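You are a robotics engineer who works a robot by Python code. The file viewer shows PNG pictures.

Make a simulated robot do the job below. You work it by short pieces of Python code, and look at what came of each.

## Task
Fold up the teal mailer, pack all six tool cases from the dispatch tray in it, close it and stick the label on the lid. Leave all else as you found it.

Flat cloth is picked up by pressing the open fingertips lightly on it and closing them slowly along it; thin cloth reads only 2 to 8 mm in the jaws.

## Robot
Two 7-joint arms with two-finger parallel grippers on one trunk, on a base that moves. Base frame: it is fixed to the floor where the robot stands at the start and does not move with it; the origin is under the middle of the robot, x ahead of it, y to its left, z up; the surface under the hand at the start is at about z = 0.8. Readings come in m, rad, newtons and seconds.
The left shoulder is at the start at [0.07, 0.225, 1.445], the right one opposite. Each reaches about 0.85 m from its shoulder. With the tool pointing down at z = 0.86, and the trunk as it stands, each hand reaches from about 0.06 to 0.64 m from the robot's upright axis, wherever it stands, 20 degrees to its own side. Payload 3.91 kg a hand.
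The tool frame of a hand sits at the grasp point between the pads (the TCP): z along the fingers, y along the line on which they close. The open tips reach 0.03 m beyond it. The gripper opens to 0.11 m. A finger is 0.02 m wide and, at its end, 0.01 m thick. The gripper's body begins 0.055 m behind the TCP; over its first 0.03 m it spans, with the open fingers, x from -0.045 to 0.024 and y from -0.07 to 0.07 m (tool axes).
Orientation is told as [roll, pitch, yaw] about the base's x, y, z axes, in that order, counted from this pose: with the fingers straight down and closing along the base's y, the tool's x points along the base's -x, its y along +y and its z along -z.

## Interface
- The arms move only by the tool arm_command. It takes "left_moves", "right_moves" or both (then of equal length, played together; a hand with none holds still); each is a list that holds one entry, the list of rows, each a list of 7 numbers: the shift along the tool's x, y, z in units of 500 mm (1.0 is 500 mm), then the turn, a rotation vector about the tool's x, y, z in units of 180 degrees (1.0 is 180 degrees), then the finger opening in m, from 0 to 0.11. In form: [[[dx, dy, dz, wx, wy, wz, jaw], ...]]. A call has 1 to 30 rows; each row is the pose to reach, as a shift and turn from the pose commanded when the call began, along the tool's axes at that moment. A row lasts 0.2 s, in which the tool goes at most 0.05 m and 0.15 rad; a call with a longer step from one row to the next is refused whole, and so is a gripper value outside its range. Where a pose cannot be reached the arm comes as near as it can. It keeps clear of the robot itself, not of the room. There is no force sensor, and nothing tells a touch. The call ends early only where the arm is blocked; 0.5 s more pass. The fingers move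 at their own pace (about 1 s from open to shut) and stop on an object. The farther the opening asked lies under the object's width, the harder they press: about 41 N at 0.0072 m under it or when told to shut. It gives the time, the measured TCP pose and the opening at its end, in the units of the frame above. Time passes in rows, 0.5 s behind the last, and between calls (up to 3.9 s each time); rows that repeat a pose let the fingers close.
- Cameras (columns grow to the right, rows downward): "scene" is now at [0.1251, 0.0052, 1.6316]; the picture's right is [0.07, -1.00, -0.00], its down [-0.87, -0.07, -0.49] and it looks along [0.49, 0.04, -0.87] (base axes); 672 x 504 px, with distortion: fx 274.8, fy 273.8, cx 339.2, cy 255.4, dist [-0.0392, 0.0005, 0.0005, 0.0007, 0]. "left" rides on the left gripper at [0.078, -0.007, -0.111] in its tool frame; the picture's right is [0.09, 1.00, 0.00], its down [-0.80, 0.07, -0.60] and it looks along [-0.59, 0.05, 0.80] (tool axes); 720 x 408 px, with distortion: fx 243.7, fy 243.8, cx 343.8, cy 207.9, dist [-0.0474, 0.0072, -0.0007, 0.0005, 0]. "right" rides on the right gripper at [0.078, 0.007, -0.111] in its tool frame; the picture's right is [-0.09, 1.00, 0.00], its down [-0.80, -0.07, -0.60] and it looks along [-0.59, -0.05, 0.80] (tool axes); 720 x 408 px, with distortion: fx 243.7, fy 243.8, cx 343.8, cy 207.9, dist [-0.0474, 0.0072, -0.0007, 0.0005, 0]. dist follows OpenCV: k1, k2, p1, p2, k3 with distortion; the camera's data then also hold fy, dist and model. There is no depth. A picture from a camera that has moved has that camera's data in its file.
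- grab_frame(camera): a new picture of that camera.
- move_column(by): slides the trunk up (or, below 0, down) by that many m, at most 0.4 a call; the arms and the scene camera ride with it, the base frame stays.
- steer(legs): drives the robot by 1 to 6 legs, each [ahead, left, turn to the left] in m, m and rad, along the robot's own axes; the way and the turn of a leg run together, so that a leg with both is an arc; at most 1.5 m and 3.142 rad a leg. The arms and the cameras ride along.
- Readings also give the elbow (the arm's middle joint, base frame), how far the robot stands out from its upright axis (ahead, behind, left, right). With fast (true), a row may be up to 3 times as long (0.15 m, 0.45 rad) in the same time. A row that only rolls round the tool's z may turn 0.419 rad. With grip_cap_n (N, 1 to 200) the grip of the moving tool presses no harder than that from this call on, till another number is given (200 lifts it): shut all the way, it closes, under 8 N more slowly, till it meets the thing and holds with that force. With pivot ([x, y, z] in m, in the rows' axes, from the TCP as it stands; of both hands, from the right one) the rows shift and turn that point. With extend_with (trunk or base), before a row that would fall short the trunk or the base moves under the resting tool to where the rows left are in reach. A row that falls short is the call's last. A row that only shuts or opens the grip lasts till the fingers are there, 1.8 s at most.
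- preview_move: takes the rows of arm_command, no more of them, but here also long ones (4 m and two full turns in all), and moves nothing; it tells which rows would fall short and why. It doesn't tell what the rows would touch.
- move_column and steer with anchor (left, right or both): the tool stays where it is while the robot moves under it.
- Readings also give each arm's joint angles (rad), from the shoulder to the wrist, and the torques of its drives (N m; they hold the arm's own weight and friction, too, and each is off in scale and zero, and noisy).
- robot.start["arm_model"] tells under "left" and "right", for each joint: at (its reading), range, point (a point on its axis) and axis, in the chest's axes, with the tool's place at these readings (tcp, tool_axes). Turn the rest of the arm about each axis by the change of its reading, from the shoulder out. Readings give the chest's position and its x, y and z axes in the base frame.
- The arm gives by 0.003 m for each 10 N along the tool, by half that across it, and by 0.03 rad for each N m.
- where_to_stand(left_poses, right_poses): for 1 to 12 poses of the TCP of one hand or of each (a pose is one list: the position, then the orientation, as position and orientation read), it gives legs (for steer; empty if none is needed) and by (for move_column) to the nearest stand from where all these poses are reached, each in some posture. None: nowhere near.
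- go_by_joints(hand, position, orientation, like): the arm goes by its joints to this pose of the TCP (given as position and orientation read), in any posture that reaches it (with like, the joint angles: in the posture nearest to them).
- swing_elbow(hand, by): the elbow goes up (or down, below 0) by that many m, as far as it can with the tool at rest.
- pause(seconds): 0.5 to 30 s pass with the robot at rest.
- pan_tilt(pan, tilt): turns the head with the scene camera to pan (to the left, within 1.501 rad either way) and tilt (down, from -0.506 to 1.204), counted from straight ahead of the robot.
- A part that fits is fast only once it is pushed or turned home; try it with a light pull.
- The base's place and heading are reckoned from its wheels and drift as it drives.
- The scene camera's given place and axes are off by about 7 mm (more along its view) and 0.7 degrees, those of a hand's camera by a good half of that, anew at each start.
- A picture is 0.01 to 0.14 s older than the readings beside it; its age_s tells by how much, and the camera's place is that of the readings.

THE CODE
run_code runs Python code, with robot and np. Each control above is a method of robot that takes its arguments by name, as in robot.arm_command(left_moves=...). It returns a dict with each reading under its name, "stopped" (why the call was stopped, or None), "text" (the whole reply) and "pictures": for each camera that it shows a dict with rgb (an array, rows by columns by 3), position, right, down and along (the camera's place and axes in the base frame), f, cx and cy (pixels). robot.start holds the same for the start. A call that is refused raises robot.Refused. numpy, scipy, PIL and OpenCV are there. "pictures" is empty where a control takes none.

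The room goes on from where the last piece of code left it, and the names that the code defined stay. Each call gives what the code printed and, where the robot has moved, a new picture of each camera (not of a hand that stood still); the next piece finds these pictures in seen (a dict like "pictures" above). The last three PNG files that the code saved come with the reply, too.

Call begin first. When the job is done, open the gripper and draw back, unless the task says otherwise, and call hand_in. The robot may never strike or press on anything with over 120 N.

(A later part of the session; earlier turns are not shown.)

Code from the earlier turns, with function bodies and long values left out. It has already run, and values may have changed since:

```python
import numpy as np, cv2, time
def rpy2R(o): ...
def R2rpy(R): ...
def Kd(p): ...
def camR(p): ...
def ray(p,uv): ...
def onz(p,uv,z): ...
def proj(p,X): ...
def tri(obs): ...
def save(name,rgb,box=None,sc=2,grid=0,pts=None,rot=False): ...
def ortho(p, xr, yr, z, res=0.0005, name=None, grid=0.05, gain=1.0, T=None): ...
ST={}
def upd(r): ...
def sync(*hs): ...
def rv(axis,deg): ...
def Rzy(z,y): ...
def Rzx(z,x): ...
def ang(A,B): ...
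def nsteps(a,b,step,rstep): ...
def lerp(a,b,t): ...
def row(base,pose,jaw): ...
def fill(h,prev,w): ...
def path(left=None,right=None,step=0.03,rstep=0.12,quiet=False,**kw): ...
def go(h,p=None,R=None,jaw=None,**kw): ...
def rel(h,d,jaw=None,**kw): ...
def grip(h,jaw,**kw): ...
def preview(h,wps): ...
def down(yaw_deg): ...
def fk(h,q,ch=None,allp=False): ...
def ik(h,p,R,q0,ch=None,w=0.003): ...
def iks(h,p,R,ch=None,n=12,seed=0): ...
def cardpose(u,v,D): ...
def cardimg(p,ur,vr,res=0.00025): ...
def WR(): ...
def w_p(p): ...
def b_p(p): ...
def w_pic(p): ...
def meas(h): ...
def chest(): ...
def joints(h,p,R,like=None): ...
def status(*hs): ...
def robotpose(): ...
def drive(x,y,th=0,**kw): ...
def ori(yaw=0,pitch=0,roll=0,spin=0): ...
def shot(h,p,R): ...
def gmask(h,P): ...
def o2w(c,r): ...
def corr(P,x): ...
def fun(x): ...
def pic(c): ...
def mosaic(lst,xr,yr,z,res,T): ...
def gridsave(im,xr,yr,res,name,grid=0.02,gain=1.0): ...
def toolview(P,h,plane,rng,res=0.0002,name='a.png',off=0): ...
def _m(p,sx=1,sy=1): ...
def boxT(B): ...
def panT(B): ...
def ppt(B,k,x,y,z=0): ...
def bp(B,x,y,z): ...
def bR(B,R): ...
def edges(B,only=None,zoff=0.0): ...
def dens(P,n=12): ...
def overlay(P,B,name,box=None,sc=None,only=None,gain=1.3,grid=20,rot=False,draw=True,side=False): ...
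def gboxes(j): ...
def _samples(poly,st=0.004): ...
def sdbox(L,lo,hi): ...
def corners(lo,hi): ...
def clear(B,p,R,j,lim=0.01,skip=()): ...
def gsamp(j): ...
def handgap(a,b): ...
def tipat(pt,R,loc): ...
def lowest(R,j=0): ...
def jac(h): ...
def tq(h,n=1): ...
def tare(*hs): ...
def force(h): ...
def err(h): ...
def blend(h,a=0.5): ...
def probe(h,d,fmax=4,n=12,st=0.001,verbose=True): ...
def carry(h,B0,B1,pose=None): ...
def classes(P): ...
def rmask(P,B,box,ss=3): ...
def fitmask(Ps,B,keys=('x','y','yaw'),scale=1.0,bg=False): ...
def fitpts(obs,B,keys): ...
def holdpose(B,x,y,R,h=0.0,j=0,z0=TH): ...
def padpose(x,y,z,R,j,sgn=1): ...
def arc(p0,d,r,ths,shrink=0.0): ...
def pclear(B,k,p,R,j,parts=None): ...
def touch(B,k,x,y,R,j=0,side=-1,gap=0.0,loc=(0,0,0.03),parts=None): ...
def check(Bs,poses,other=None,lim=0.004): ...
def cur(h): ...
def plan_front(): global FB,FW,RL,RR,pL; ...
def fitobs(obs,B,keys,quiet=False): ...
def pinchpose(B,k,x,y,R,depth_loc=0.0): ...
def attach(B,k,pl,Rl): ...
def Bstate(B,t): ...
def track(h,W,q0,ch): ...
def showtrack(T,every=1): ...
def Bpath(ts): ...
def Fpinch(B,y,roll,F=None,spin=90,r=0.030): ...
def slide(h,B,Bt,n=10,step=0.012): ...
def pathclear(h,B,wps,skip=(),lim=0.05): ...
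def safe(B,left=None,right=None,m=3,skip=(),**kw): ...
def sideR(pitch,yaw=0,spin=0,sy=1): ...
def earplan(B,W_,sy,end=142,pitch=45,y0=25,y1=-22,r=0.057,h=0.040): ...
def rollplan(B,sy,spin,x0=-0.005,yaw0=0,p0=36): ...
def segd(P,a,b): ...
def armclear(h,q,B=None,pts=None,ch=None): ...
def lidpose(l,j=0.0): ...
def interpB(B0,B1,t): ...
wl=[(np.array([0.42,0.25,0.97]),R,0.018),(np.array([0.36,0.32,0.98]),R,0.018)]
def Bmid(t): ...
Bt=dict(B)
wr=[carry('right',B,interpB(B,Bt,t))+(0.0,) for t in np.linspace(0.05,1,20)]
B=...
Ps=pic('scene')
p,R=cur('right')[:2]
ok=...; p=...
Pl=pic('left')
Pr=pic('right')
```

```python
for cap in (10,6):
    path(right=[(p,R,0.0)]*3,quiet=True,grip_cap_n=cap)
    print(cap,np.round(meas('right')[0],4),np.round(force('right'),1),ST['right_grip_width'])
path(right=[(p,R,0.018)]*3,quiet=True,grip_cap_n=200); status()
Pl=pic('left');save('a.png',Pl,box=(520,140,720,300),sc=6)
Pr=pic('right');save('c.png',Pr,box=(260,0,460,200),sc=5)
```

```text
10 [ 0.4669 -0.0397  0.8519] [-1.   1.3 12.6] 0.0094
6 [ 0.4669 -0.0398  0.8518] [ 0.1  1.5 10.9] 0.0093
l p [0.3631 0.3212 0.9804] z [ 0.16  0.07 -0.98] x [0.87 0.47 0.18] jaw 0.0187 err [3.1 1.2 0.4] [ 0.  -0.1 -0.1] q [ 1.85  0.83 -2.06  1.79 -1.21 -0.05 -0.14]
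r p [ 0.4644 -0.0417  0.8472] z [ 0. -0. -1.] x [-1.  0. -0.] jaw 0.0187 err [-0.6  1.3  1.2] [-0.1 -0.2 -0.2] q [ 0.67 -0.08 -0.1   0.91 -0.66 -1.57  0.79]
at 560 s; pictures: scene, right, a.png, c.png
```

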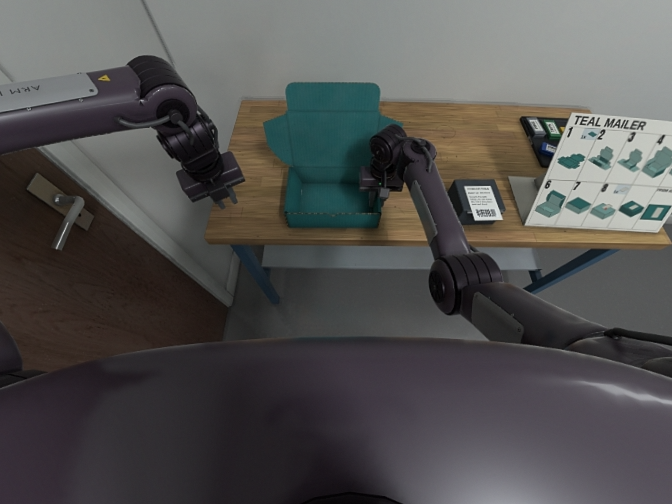

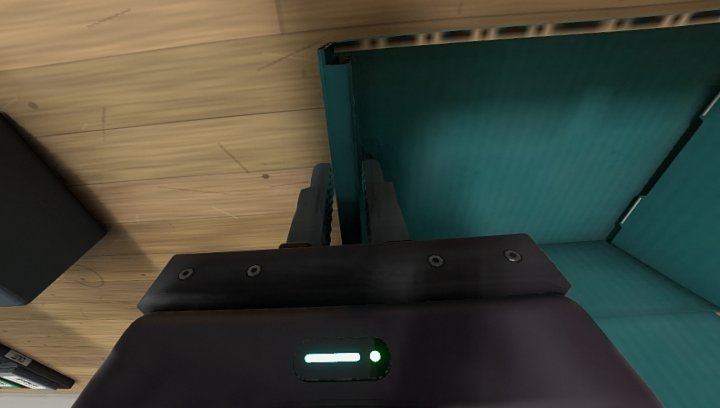

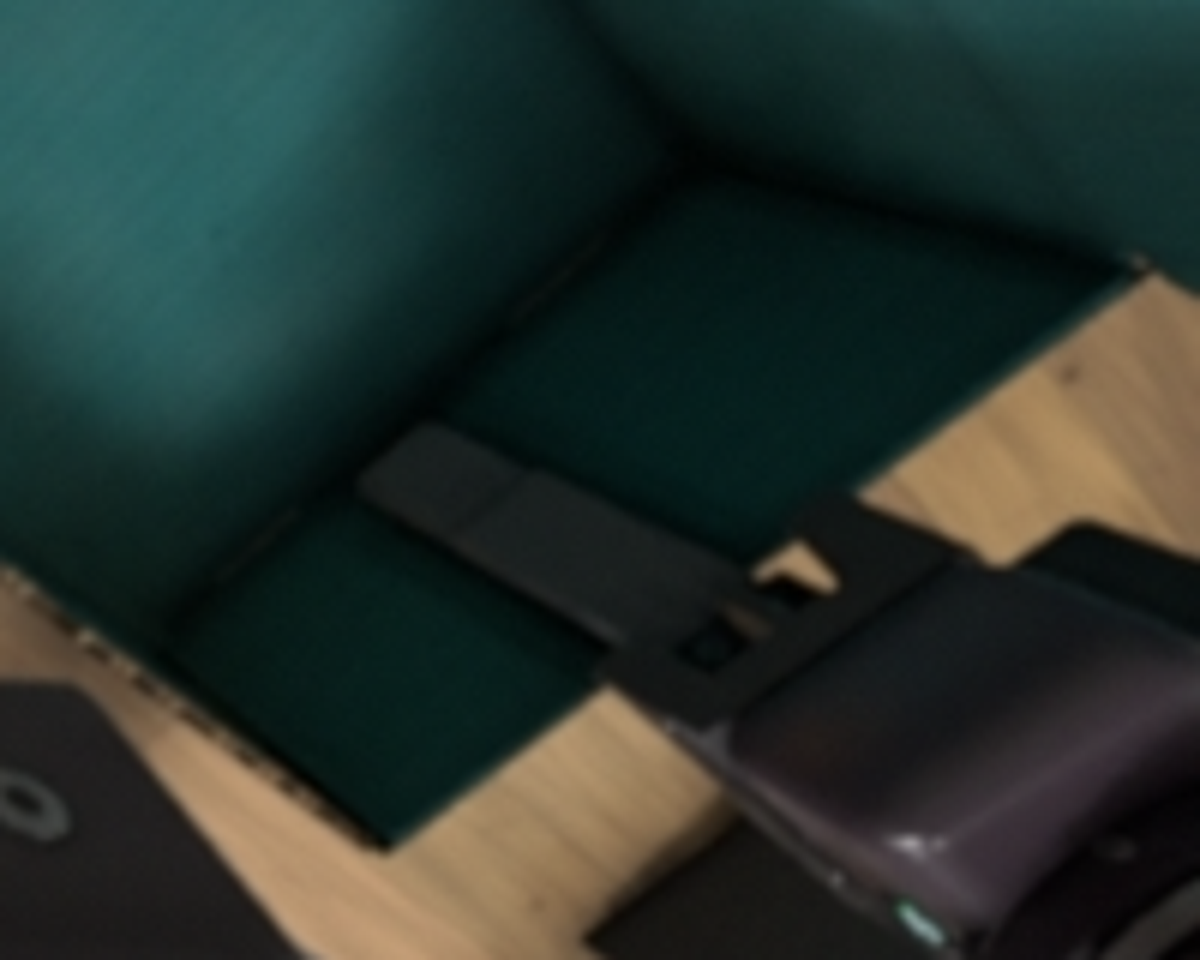

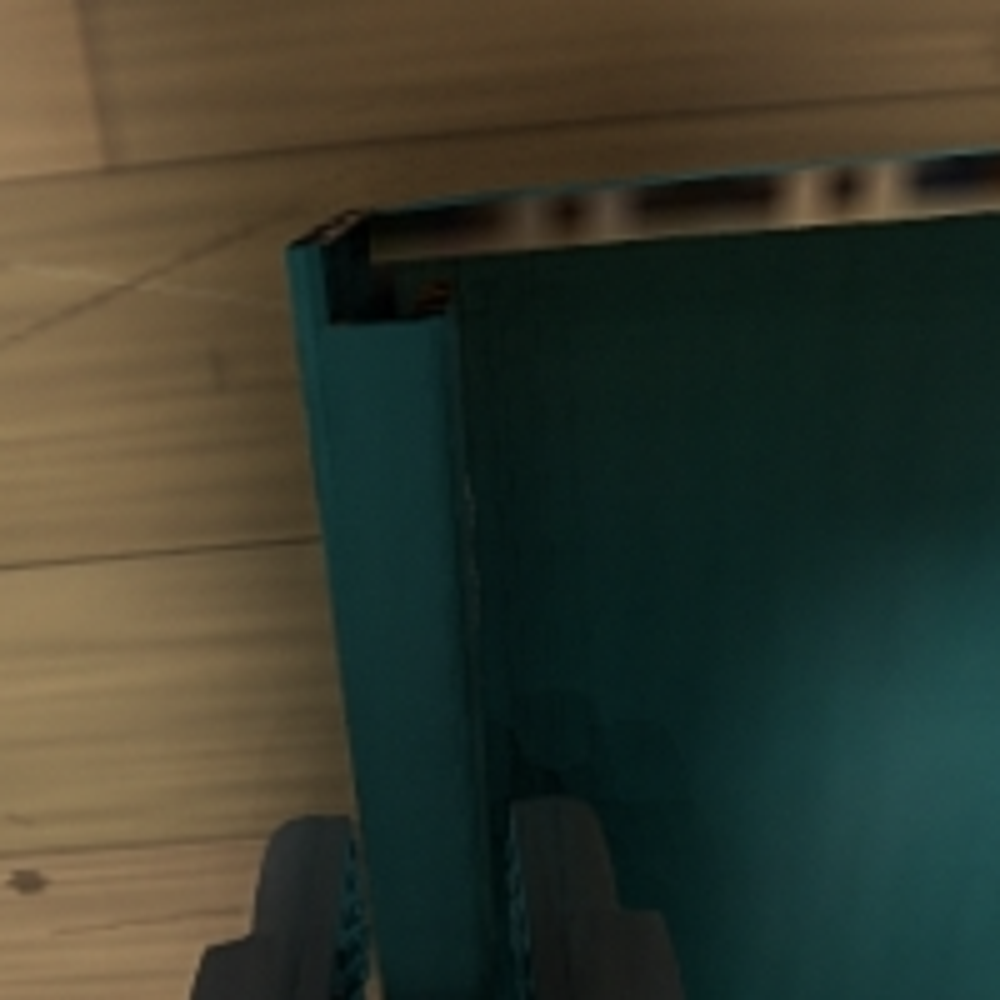

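```python
p,R=cur('right')[:2]
path(right=[(p,R,0.026)],quiet=True)
path(right=[(p+[0,0,0.085],R,0.026)],step=0.015,quiet=True)
Pr1=pic('right')
print(np.round(sideR(0,0,-90,-1),2))
Rv=ori(0,0,0,0); print(np.round(Rv,2)); print(np.round(ori(0,20,0,0),2)); print(np.round(ori(0,0,20,0),2)); print(np.round(ori(20,0,0,0),2))
Ps=pic('scene');Pl=pic('left')
B0=dict(B); B0['x']+=0.005
Bf=fitmask([Ps,Pr1,Pl],B0,('x','y','yaw','lid','F','SL'),1.0,bg=True); print(Bf)
overlay(Pr1,Bf,'a.png',box=(260,0,720,240)); overlay(Ps,Bf,'b.png',box=(250,50,470,270)); overlay(Pl,Bf,'c.png',box=(400,0,720,300))
```

```text
[[-1.  0.  0.]
 [ 0.  1.  0.]
 [ 0.  0. -1.]]
[[-1.  0.  0.]
 [ 0.  1.  0.]
 [ 0.  0. -1.]]
[[-0.94  0.    0.34]
 [ 0.    1.    0.  ]
 [-0.34  0.   -0.94]]
[[-1.    0.    0.  ]
 [ 0.    0.94  0.34]
 [ 0.    0.34 -0.94]]
[[-0.94 -0.34  0.  ]
 [-0.34  0.94  0.  ]
 [ 0.    0.   -1.  ]]
fit {'x': 0.479, 'y': 0.0806, 'yaw': 0.296, 'lid': -8.1016, 'F': 93.3528, 'SL': 86.1368} 5588
{'x': 0.479, 'y': 0.0806, 'yaw': 0.296, 'F': 93.3528, 'B': 89.4846, 'lid': -8.1016, 'eBL': 90, 'eFL': 90, 'SL': 86.1368, 'spL': 90, 'IL': 70, 'eBR': 96, 'eFR': 92, 'SR': 90, 'spR': 90, 'IR': 90}
at 563 s; pictures: scene, right, a.png, b.png, c.png
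```

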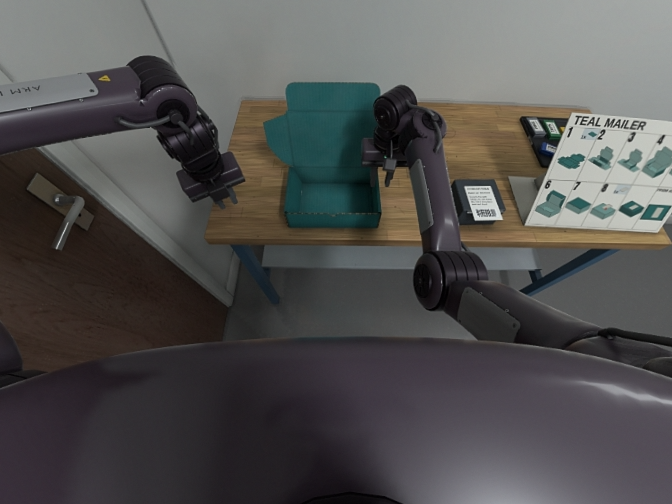

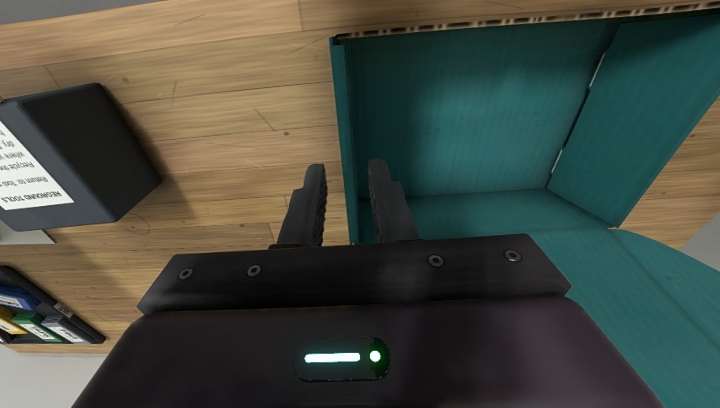

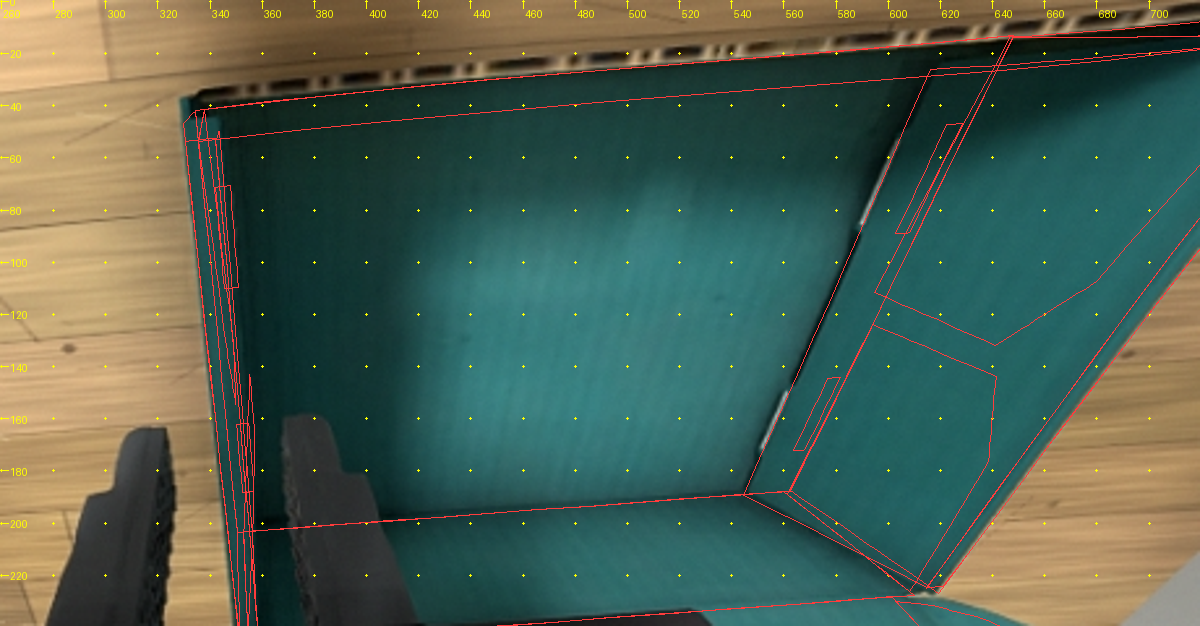

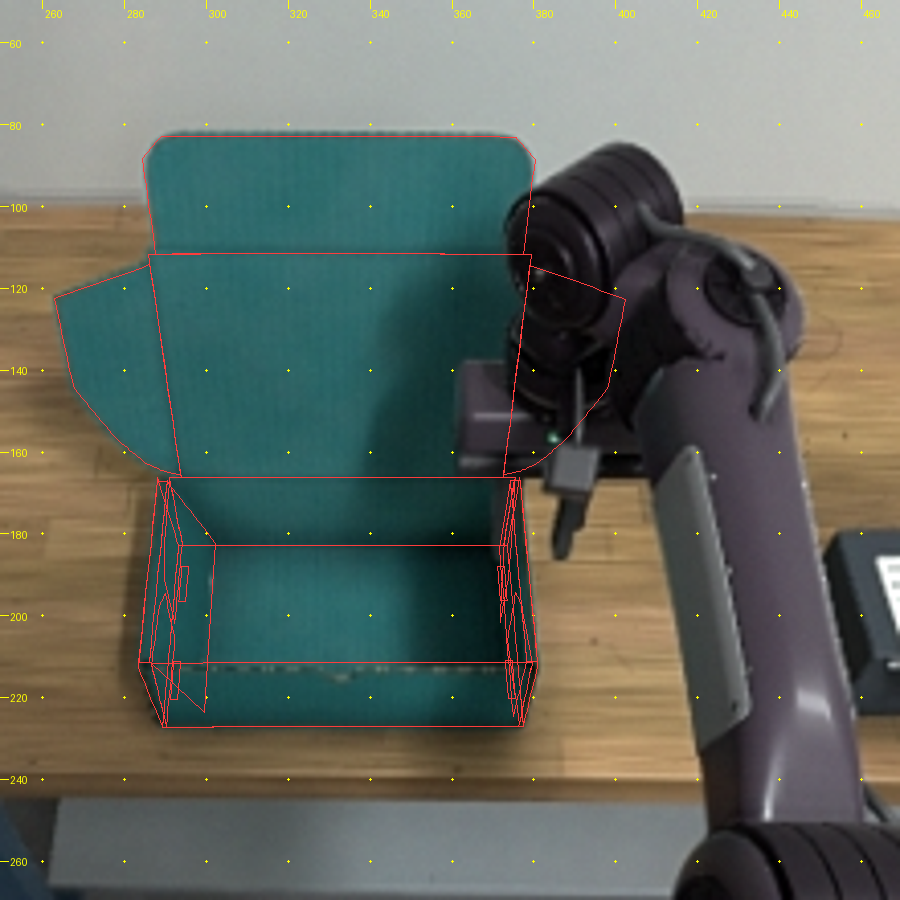

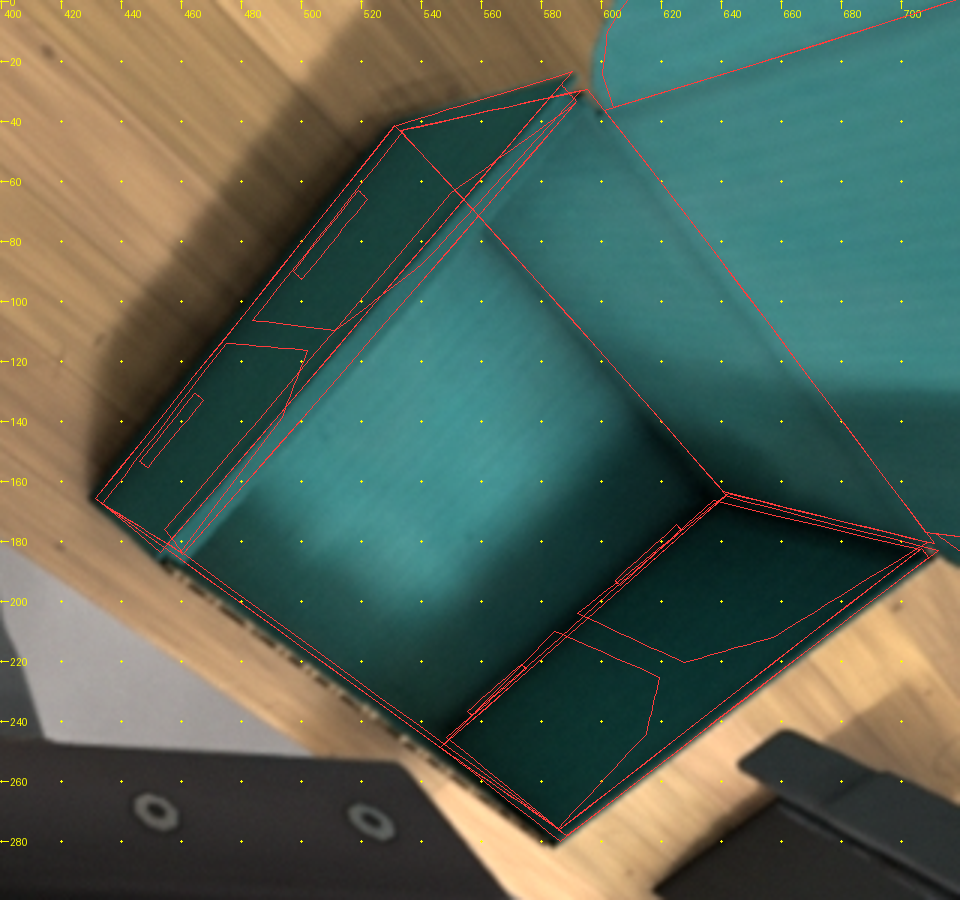

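```python
B=dict(Bf); B.update(x=0.4775,F=89.5,SL=86,IL=69,eBR=90,eFR=90)
p,R=cur('left')[:2]
R0=ori(0,0,0,0)
q=np.array(ST['left_joint angles'])
W=[(p,ori(a,0,0,0),0.05) for a in (-140,-110,-80,-50,-20,0)]
print(np.round(W[0][1],2))
pin=bp(B,-0.005,0.113,0.0); print(pin)
W+=[(np.array([0.42,0.25,0.97]),R0,0.05),(np.array([pin[0],pin[1],0.93]),R0,0.05),(np.array([pin[0],pin[1],0.865]),R0,0.05)]
T=track('left',W,q,None); showtrack(T)
print(preview('left',W))
print([armclear('left',t[0],B) for t in T])
print(clear(B,W[-1][0],R0,0.05,0.02))
```

```text
[[ 0.77  0.64  0.  ]
 [ 0.64 -0.77  0.  ]
 [ 0.    0.   -1.  ]]
[0.4719 0.1936 0.8   ]
   [ 1.81  0.77 -2.02  1.63 -1.28  0.15 -0.04] 0.0 0.19 [0.14 0.49 1.32]
   [ 1.77  0.79 -1.96  1.62 -1.31  0.13  0.47] 0.0 0.15 [0.14 0.5  1.31]
   [ 1.73  0.79 -1.91  1.61 -1.35  0.1   0.98] 0.0 0.12 [0.14 0.5  1.31]
   [ 1.69  0.8  -1.85  1.61 -1.37  0.08  1.49] 0.0 0.09 [0.14 0.5  1.3 ]
   [ 1.66  0.81 -1.8   1.6  -1.4   0.05  2.01] 0.0 0.06 [0.14 0.5  1.29]
   [ 1.64  0.81 -1.77  1.6  -1.42  0.04  2.35] 0.0 0.05 [0.14 0.5  1.29]
   [ 1.61  0.49 -1.78  1.25 -1.39  0.09  2.33] 0.0 0.07 [0.2  0.42 1.28]
   [ 1.53  0.14 -1.89  0.76 -1.32  0.21  2.22] 0.0 0.15 [0.22 0.32 1.26]
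   [ 1.41  0.05 -1.96  0.58 -1.21  0.23  2.17] 0.0 0.26 [0.22 0.29 1.22]
every row is in reach
[219, 219, 219, 219, 219, 219, 137, 65, 55]
{'eFL': ('tip+', 13.5), 'eBL': ('tip+', 13.5), 'SL': ('fin+', 5.5), 'spL': ('fin+', 5.5), 'IL': ('fin+', 12.4)}
at 563 s; pictures: scene
```

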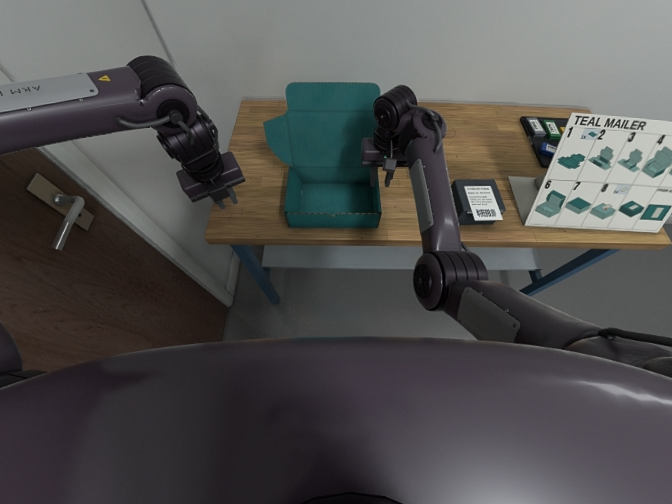

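```python
pr=cur('right')[0]
print(path(right=[(np.array([0.38,-0.08,0.96]),R0,0.026)],quiet=True))
print(path(left=W[:6],rstep=0.1,quiet=True))
status()
upd(robot.swing_elbow(hand='left',by=-0.25)); sync('left','right'); status(); print(ST['left_elbow'])
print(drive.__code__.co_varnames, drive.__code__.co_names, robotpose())
```

```text
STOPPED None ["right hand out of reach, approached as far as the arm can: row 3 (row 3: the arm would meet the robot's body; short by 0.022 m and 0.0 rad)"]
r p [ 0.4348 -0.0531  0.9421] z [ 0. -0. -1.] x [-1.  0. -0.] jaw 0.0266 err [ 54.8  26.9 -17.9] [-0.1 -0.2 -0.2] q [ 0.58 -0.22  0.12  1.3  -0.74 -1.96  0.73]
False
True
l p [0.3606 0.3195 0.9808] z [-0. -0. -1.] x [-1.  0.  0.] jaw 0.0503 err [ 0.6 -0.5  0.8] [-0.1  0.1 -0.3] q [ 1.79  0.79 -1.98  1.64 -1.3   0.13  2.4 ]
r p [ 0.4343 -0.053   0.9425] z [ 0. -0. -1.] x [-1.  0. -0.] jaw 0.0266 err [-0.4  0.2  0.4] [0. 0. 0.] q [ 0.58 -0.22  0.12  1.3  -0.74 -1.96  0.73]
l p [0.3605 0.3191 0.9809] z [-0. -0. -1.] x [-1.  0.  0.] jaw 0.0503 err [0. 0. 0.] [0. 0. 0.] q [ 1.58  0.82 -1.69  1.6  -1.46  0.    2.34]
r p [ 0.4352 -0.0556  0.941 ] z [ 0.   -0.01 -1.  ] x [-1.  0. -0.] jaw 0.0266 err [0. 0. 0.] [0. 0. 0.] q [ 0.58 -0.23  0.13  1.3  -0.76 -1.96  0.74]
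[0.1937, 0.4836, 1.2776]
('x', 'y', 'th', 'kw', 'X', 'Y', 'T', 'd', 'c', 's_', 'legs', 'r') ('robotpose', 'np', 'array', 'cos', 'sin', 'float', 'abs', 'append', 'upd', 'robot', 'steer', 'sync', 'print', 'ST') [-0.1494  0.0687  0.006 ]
at 572 s; pictures: scene, right, left
```

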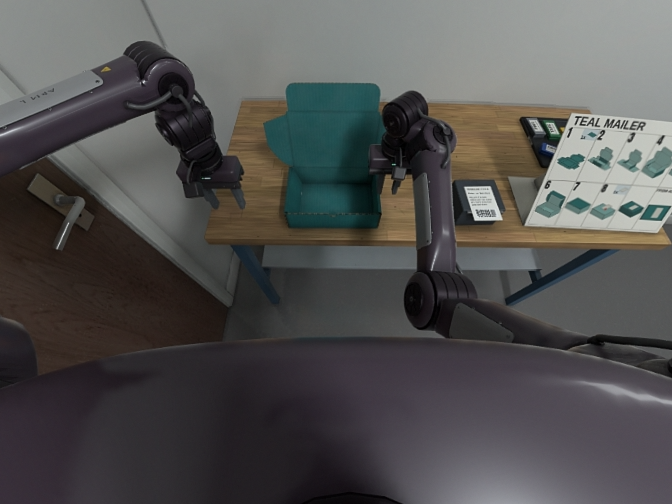

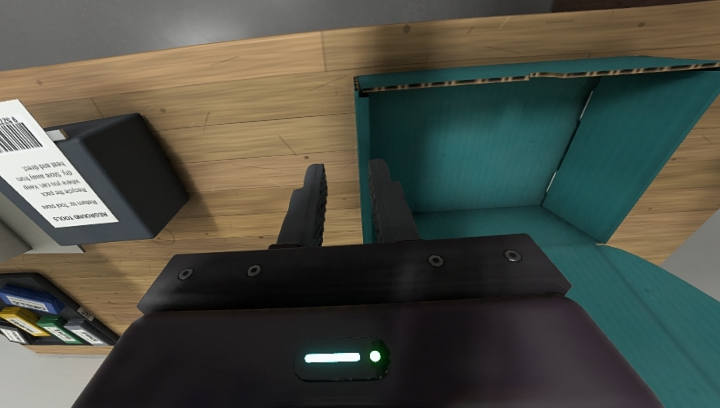

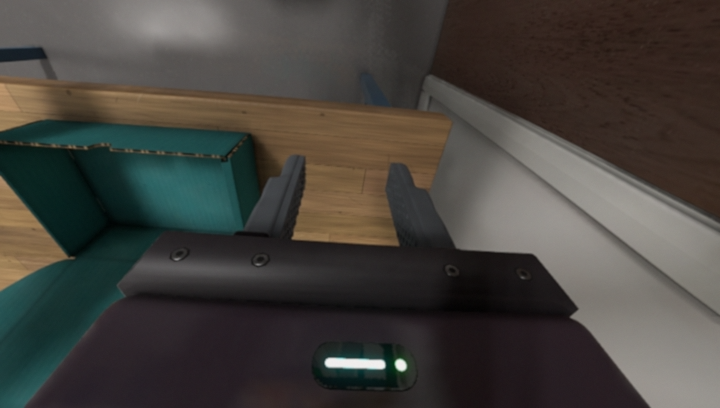

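```python
wr=[(np.array([0.43,-0.12,0.95]),ori(0,10,0,0),0.026),(np.array([0.38,-0.16,0.96]),ori(0,25,0,0),0.026)]
print(preview('right',wr))
T=track('right',wr,np.array(ST['right_joint angles']),None); showtrack(T)
print(path(right=wr,quiet=True)); status()
drive(-0.07,0.069,0); print(robotpose()); status()
Ps=pic('scene');Pl=pic('left');Pr=pic('right')
Bf=fitmask([Ps,Pr,Pl],B,('x','y','yaw'),1.0,bg=True)
overlay(Pr,Bf,'a.png',box=(360,0,720,300)); overlay(Ps,Bf,'b.png',box=(230,60,470,300)); overlay(Pl,Bf,'c.png',box=(0,0,360,300))
```

```text
right hand would fall short: row 1, 2 (row 1: the arm would meet the robot's body; short by 0.056 m and 0.14 rad; another posture of the arm reaches the last pose; with extend_with the robot looks for a place from which the rows are in reach)
   [ 0.48 -0.16  0.23  1.49 -0.86 -1.86  0.67] 0.0 0.15 [ 0.08 -0.11  1.02]
   [ 0.21 -0.16  0.31  1.89 -0.98 -1.67  0.65] 0.0 0.24 [ 0.   -0.11  0.99]
STOPPED None ["right hand out of reach, approached as far as the arm can: row 1 (row 1: the arm would meet the robot's body; short by 0.007 m and 0.017 rad)"]
r p [ 0.4323 -0.0631  0.9447] z [ 0.03 -0.   -1.  ] x [-1.    0.   -0.03] jaw 0.0266 err [ 52.3  96.9 -15.3] [-0.2 23.4 -0.2] q [ 0.56 -0.22  0.14  1.34 -0.78 -1.96  0.74]
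False
l p [0.3607 0.319  0.981 ] z [-0. -0. -1.] x [-1.  0.  0.] jaw 0.0503 err [ 0.2 -0.1  0.1] [0. 0. 0.] q [ 1.59  0.82 -1.7   1.6  -1.46  0.01  2.34]
r p [ 0.4323 -0.0631  0.9447] z [ 0.03 -0.   -1.  ] x [-1.    0.   -0.03] jaw 0.0266 err [0. 0. 0.] [0. 0. 0.] q [ 0.56 -0.22  0.14  1.34 -0.78 -1.96  0.74]
None [-0.0681  0.0718  0.006 ] [0.63, 0.265, 0.504, 0.289]
[-0.0681  0.0718  0.006 ]
l p [0.4413 0.3219 0.9795] z [-0. -0. -1.] x [-1.  0.  0.] jaw 0.0503 err [0. 0. 0.] [0. 0. 0.] q [ 1.59  0.82 -1.69  1.6  -1.46  0.01  2.34]
r p [ 0.5159 -0.0618  0.9437] z [ 0.03 -0.   -1.  ] x [-1.    0.   -0.03] jaw 0.0266 err [0. 0. 0.] [0. 0. 0.] q [ 0.56 -0.22  0.14  1.34 -0.78 -1.95  0.74]
fit {'x': 0.4758, 'y': 0.0824, 'yaw': 0.2112} 6661
at 575 s; pictures: scene, right, left, a.png, b.png, c.png
```

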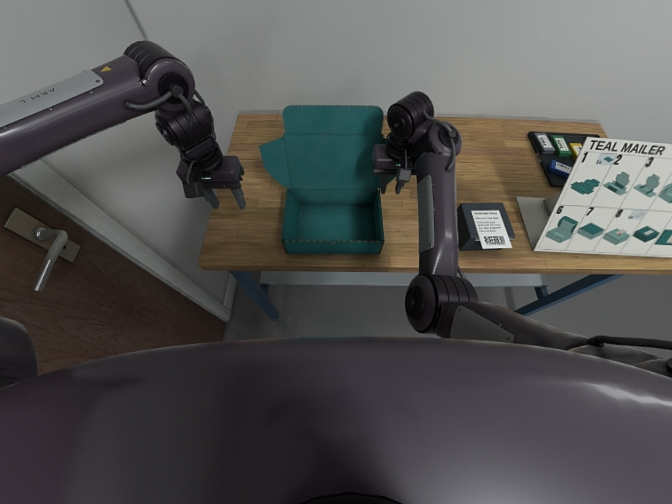

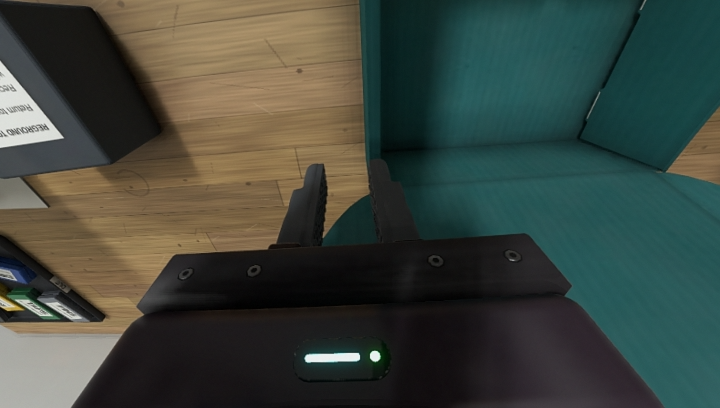

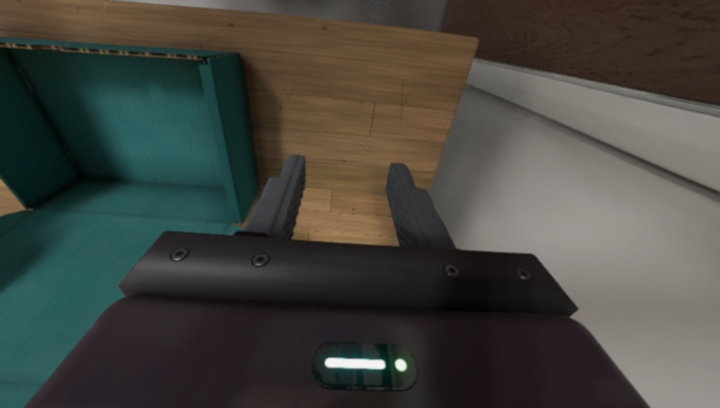

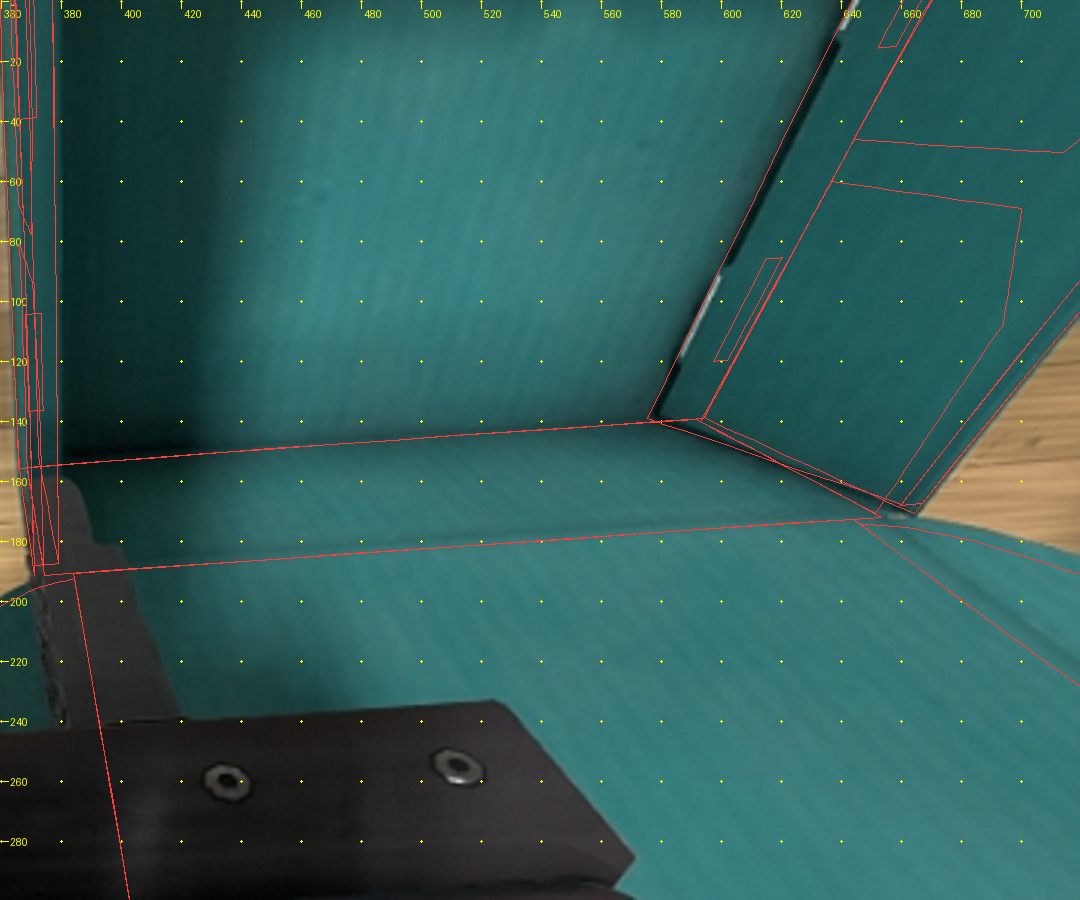

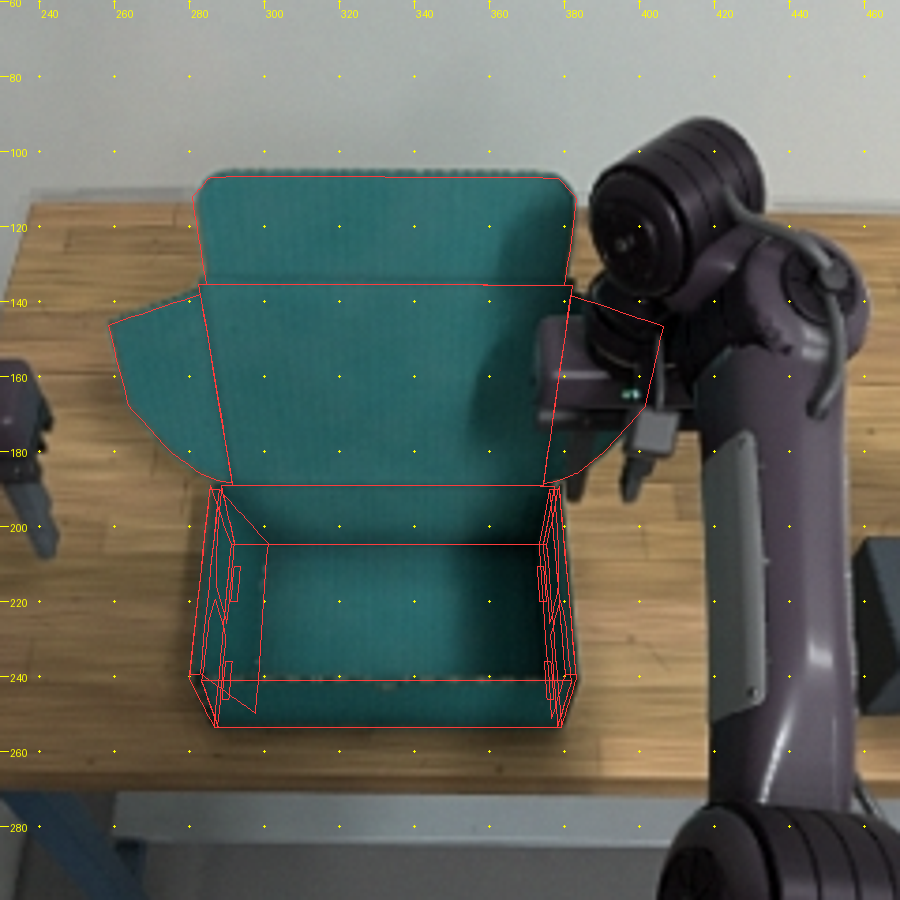

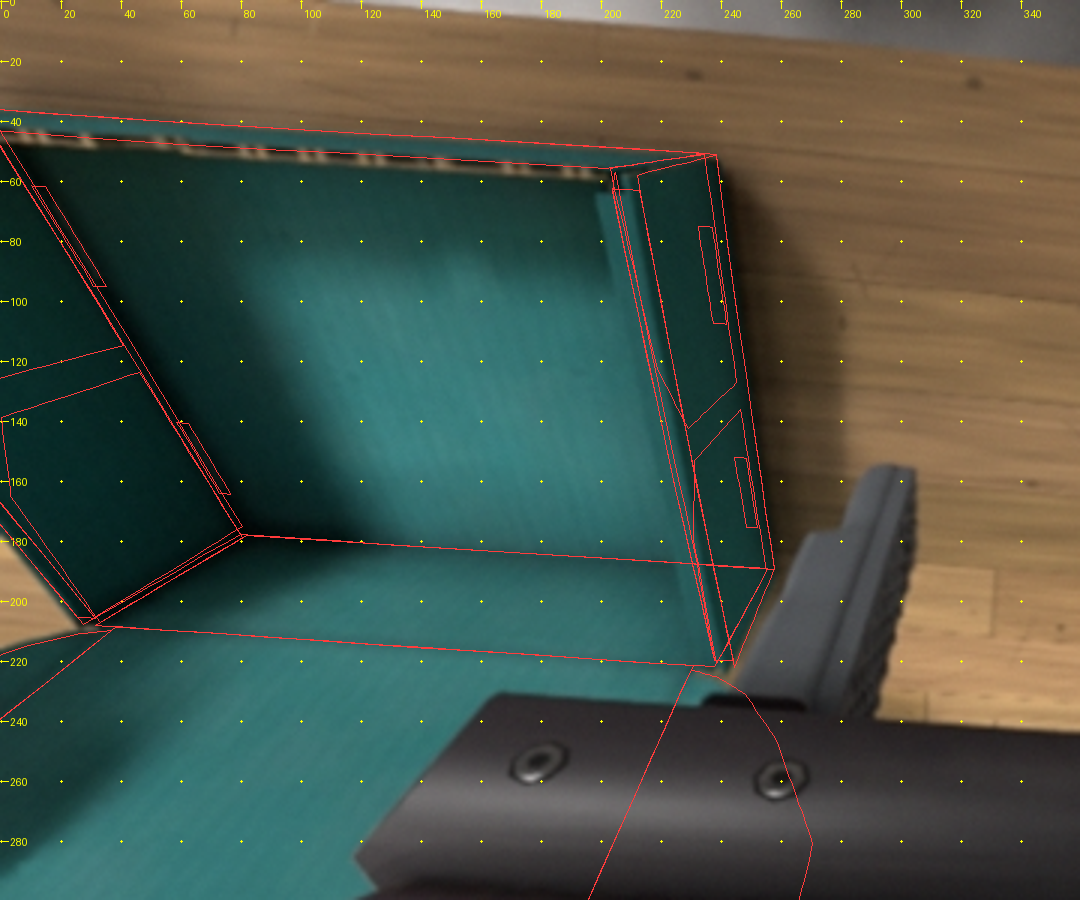

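```python
B=dict(Bf); B['SL']=87.5
print(clear(B,*cur('right')[:2],0.026,0.04), armclear('right',np.array(ST['right_joint angles']),B))
upd(robot.swing_elbow(hand='right',by=0.05)); sync('left','right'); status(); print(ST['right_elbow'])
p,R=cur('right')[:2]
wr=[(np.array([0.47,-0.08,0.945]),R,0.026),(np.array([0.44,-0.10,0.95]),ori(0,10,0,0),0.026)]
pv=preview('right',wr); print(pv)
if 'every row' in pv: print(path(right=wr,quiet=True))
status()
```

```text
{'lid': ('body2', 17.4), 'tuck': ('body2', 22.2), 'SR': ('tip+', 38.9), 'spR': ('tip+', 38.9), 'IR': ('tip+', 38.9), 'wR': ('body2', 17.4)} 45
l p [0.4413 0.322  0.9796] z [-0. -0. -1.] x [-1.  0.  0.] jaw 0.0503 err [0. 0. 0.] [0. 0. 0.] q [ 1.59  0.82 -1.7   1.6  -1.46  0.01  2.34]
r p [ 0.5158 -0.0616  0.9436] z [ 0.03 -0.   -1.  ] x [-1.    0.   -0.03] jaw 0.0266 err [0. 0. 0.] [0. 0. 0.] q [ 0.56 -0.22  0.14  1.34 -0.78 -1.95  0.74]
[0.1666, -0.1098, 1.0375]
right hand would fall short: row 1, 2 (row 1: the arm would meet the robot's body; short by 0.048 m and 0.0 rad; another posture of the arm reaches the last pose; with extend_with the robot looks for a place from which the rows are in reach)
l p [0.4413 0.322  0.9796] z [-0. -0. -1.] x [-1.  0.  0.] jaw 0.0503 err [0. 0. 0.] [0. 0. 0.] q [ 1.59  0.82 -1.7   1.6  -1.46  0.01  2.34]
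r p [ 0.5158 -0.0616  0.9436] z [ 0.03 -0.   -1.  ] x [-1.    0.   -0.03] jaw 0.0266 err [0. 0. 0.] [0. 0. 0.] q [ 0.56 -0.22  0.14  1.34 -0.78 -1.95  0.74]
at 576 s; pictures: scene
```

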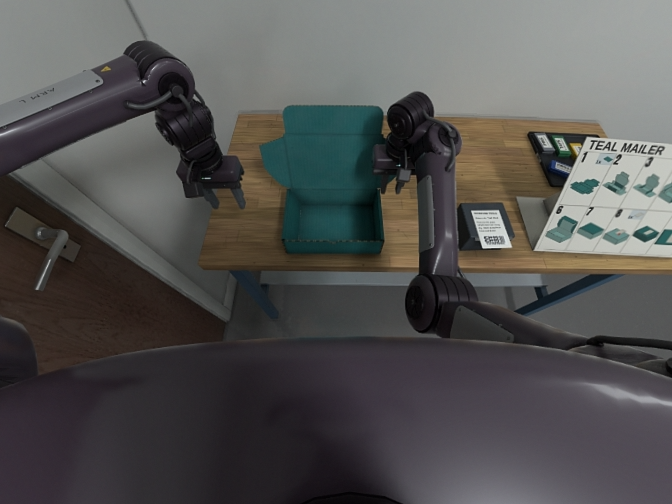

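```python
p,R=cur('right')[:2]
for nm,w in [('y',[(p+[0,-0.12,0],R,0.026)]),('y dn',[(p+[0,-0.08,-0.03],R,0.026)]),('pitch',[(p+[0.0,-0.02,0],ori(0,20,0,0),0.026)]),('roll',[(p+[0,-0.02,0],ori(0,0,20,0),0.026)]),('roll2',[(p+[-0.02,-0.05,0],ori(0,10,25,0),0.026)]),('yaw',[(p+[-0.02,-0.05,0],ori(30,0,0,0),0.026)])]:
    print(nm,preview('right',w))
for pp,RR in [(np.array([0.45,-0.15,0.97]),R0)]:
    for s in iks('right',pp,RR,n=20): print(np.round(s[0],2) if isinstance(s,tuple) else np.round(s,2))
```

```text
y right hand would fall short: row 1 (row 1: the arm would meet the robot's body; short by 0.117 m and 0.0 rad; another posture of the arm reaches the last pose; with extend_with the robot looks for a place from which the rows are in reach)
y dn right hand would fall short: row 1 (row 1: the arm would meet the robot's body; short by 0.073 m and 0.0 rad; another posture of the arm reaches the last pose; with extend_with the robot looks for a place from which the rows are in reach)
pitch every row is in reach
roll right hand would fall short: row 1 (row 1: the arm would meet the robot's body; short by 0.02 m and 0.349 rad; another posture of the arm reaches the last pose; with extend_with the robot looks for a place from which the rows are in reach)
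roll2 right hand would fall short: row 1 (row 1: the arm would meet the robot's body; short by 0.053 m and 0.454 rad; another posture of the arm reaches the last pose; with extend_with the robot looks for a place from which the rows are in reach)
yaw right hand would fall short: row 1 (row 1: the arm would meet the robot's body; short by 0.054 m and 0.541 rad; another posture of the arm reaches the last pose; with extend_with the robot looks for a place from which the rows are in reach)
0.25
0.16
0.02
0.02
0.02
at 576 s; pictures: scene
```

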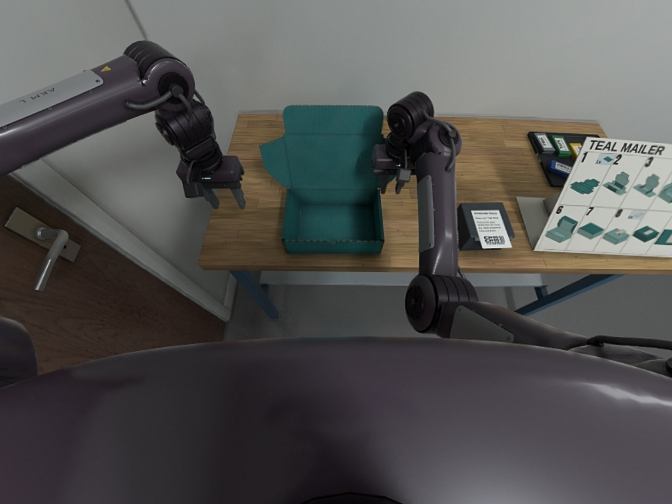

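```python
def gated(h,w,**kw):
    pv=preview(h,w)
    if 'every row' not in pv:
        print('NOT RUN',pv); return False
    kw.setdefault('quiet',True)
    return path(**{h:w},**kw)
print(gated('right',[(p+[0.0,-0.02,0],ori(0,20,0,0),0.026)])); status()
print(gated('right',[(np.array([0.49,-0.13,0.95]),ori(0,30,0,0),0.026)])); status()
for s in iks('right',np.array([0.45,-0.15,0.97]),R0,n=20): print(s)
```

```text
True
l p [0.4411 0.3216 0.9798] z [-0.  0. -1.] x [-1.  0.  0.] jaw 0.0503 err [-0.2 -0.4  0.2] [ 0.1 -0.  -0. ] q [ 1.59  0.82 -1.7   1.6  -1.46  0.01  2.34]
r p [ 0.5147 -0.0825  0.9442] z [ 0.34 -0.   -0.94] x [-0.94  0.   -0.34] jaw 0.0266 err [-1.1 -0.9  0.6] [-0.1  0.  -0. ] q [ 0.38 -0.06  0.01  1.61 -0.85 -1.66  0.84]
True
l p [0.4417 0.3195 0.9809] z [-0.  0. -1.] x [-1. -0.  0.] jaw 0.0503 err [ 0.5 -2.6  1.3] [ 0.2 -0.1  0.2] q [ 1.59  0.82 -1.7   1.6  -1.46  0.01  2.34]
r p [ 0.4889 -0.1293  0.9518] z [ 0.5  -0.   -0.86] x [-0.86 -0.   -0.5 ] jaw 0.0266 err [-1.1  0.7  1.8] [-0.2 -0.3 -0.1] q [ 0.19  0.07  0.04  1.85 -0.88 -1.47  0.86]
(np.float64(0.25), array([ 1.81,  0.68, -2.07,  1.59, -1.22,  0.18,  2.47]), array([ 0.245, -0.329,  1.327]))
(np.float64(0.15), array([ 1.71,  0.71, -1.92,  1.57, -1.31,  0.1 ,  2.43]), array([ 0.244, -0.336,  1.305]))
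(np.float64(0.02), array([ 1.55,  0.74, -1.68,  1.54, -1.45, -0.02,  2.38]), array([ 0.241, -0.341,  1.271]))
(np.float64(0.02), array([ 1.55,  0.74, -1.68,  1.54, -1.45, -0.02,  2.38]), array([ 0.241, -0.341,  1.271]))
(np.float64(0.02), array([ 1.55,  0.74, -1.68,  1.54, -1.45, -0.02,  2.38]), array([ 0.241, -0.341,  1.271]))
at 578 s; pictures: scene, right
```

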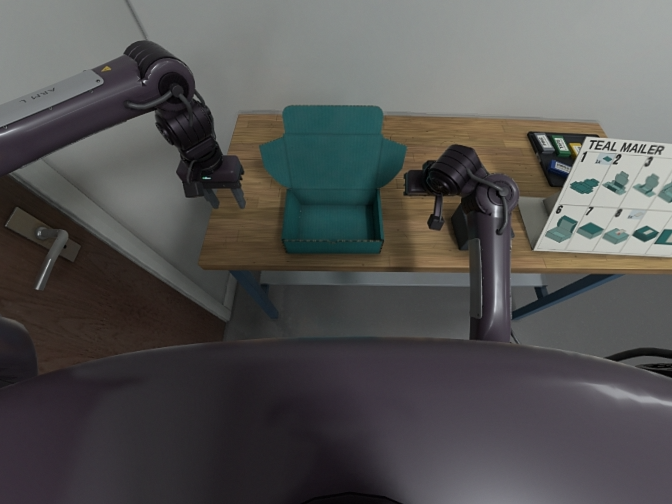

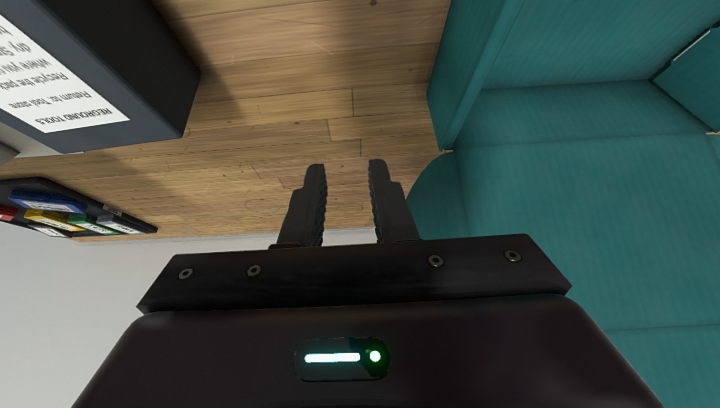

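```python
RL0=sideR(0,0,-90,-1)  # tool down, closing along box y, camera to the front
print(np.round(RL0,2))
w=[(bp(B,-0.005,0.110,0.135),RL0,0.05)]
print(pathclear('left',B,w+[(bp(B,-0.005,0.110,0.066),RL0,0.05)]))
ok=gated('left',w)
Pl=pic('left'); overlay(Pl,B,'a.png',box=(200,0,500,240))
if ok: ok=gated('left',[(bp(B,-0.005,0.110,0.066),RL0,0.05)],step=0.012)
status()
if ok: ok=gated('left',[(bp(B,-0.005,0.114,0.066),RL0,0.028)]*2)
status()
if ok: ok=gated('left',[(bp(B,-0.005,0.119,0.067),RL0,0.0)]*2,step=0.002)
status()
Pl=pic('left'); save('b.png',Pl,box=(200,0,500,240),sc=4)
```

```text
[[-1. -0.  0.]
 [-0.  1.  0.]
 [ 0.  0. -1.]]
[(31.1, 'SL', 'tip+'), (4.4, 'SL', 'fin+')]
l p [0.4686 0.1917 0.8655] z [-0.  0. -1.] x [-1. -0.  0.] jaw 0.0503 err [-1.8 -0.7 -0.5] [0.1 0.2 0. ] q [ 1.47  0.35 -1.97  1.25 -1.13  0.04  2.5 ]
r p [ 0.4891 -0.1291  0.95  ] z [ 0.5  -0.   -0.86] x [-0.86  0.   -0.5 ] jaw 0.0266 err [-0.9  0.9  0. ] [-0.2 -0.1 -0.2] q [ 0.18  0.12  0.01  1.83 -0.87 -1.43  0.9 ]
l p [0.4702 0.1969 0.8654] z [-0.  0. -1.] x [-1. -0.  0.] jaw 0.0286 err [-0.2  0.6 -0.6] [0.1 0.2 0. ] q [ 1.47  0.35 -1.97  1.25 -1.13  0.04  2.49]
r p [ 0.489  -0.1291  0.9502] z [ 0.5  -0.   -0.86] x [-0.86  0.   -0.5 ] jaw 0.0266 err [-1.   0.9  0.2] [-0.2 -0.1 -0.2] q [ 0.18  0.12  0.01  1.83 -0.87 -1.43  0.9 ]
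l p [0.4705 0.2008 0.8653] z [-0. -0. -1.] x [-1. -0.  0.] jaw 0.0083 err [ 0.1 -0.6 -1.7] [-0.1  0.2  0. ] q [ 1.48  0.36 -1.97  1.25 -1.13  0.04  2.48]
r p [ 0.4891 -0.1292  0.9501] z [ 0.5  -0.   -0.86] x [-0.86  0.   -0.5 ] jaw 0.0266 err [-0.9  0.8  0.1] [-0.2 -0.1 -0.2] q [ 0.18  0.12  0.01  1.83 -0.87 -1.43  0.9 ]
at 585 s; pictures: scene, left, a.png, b.png
```

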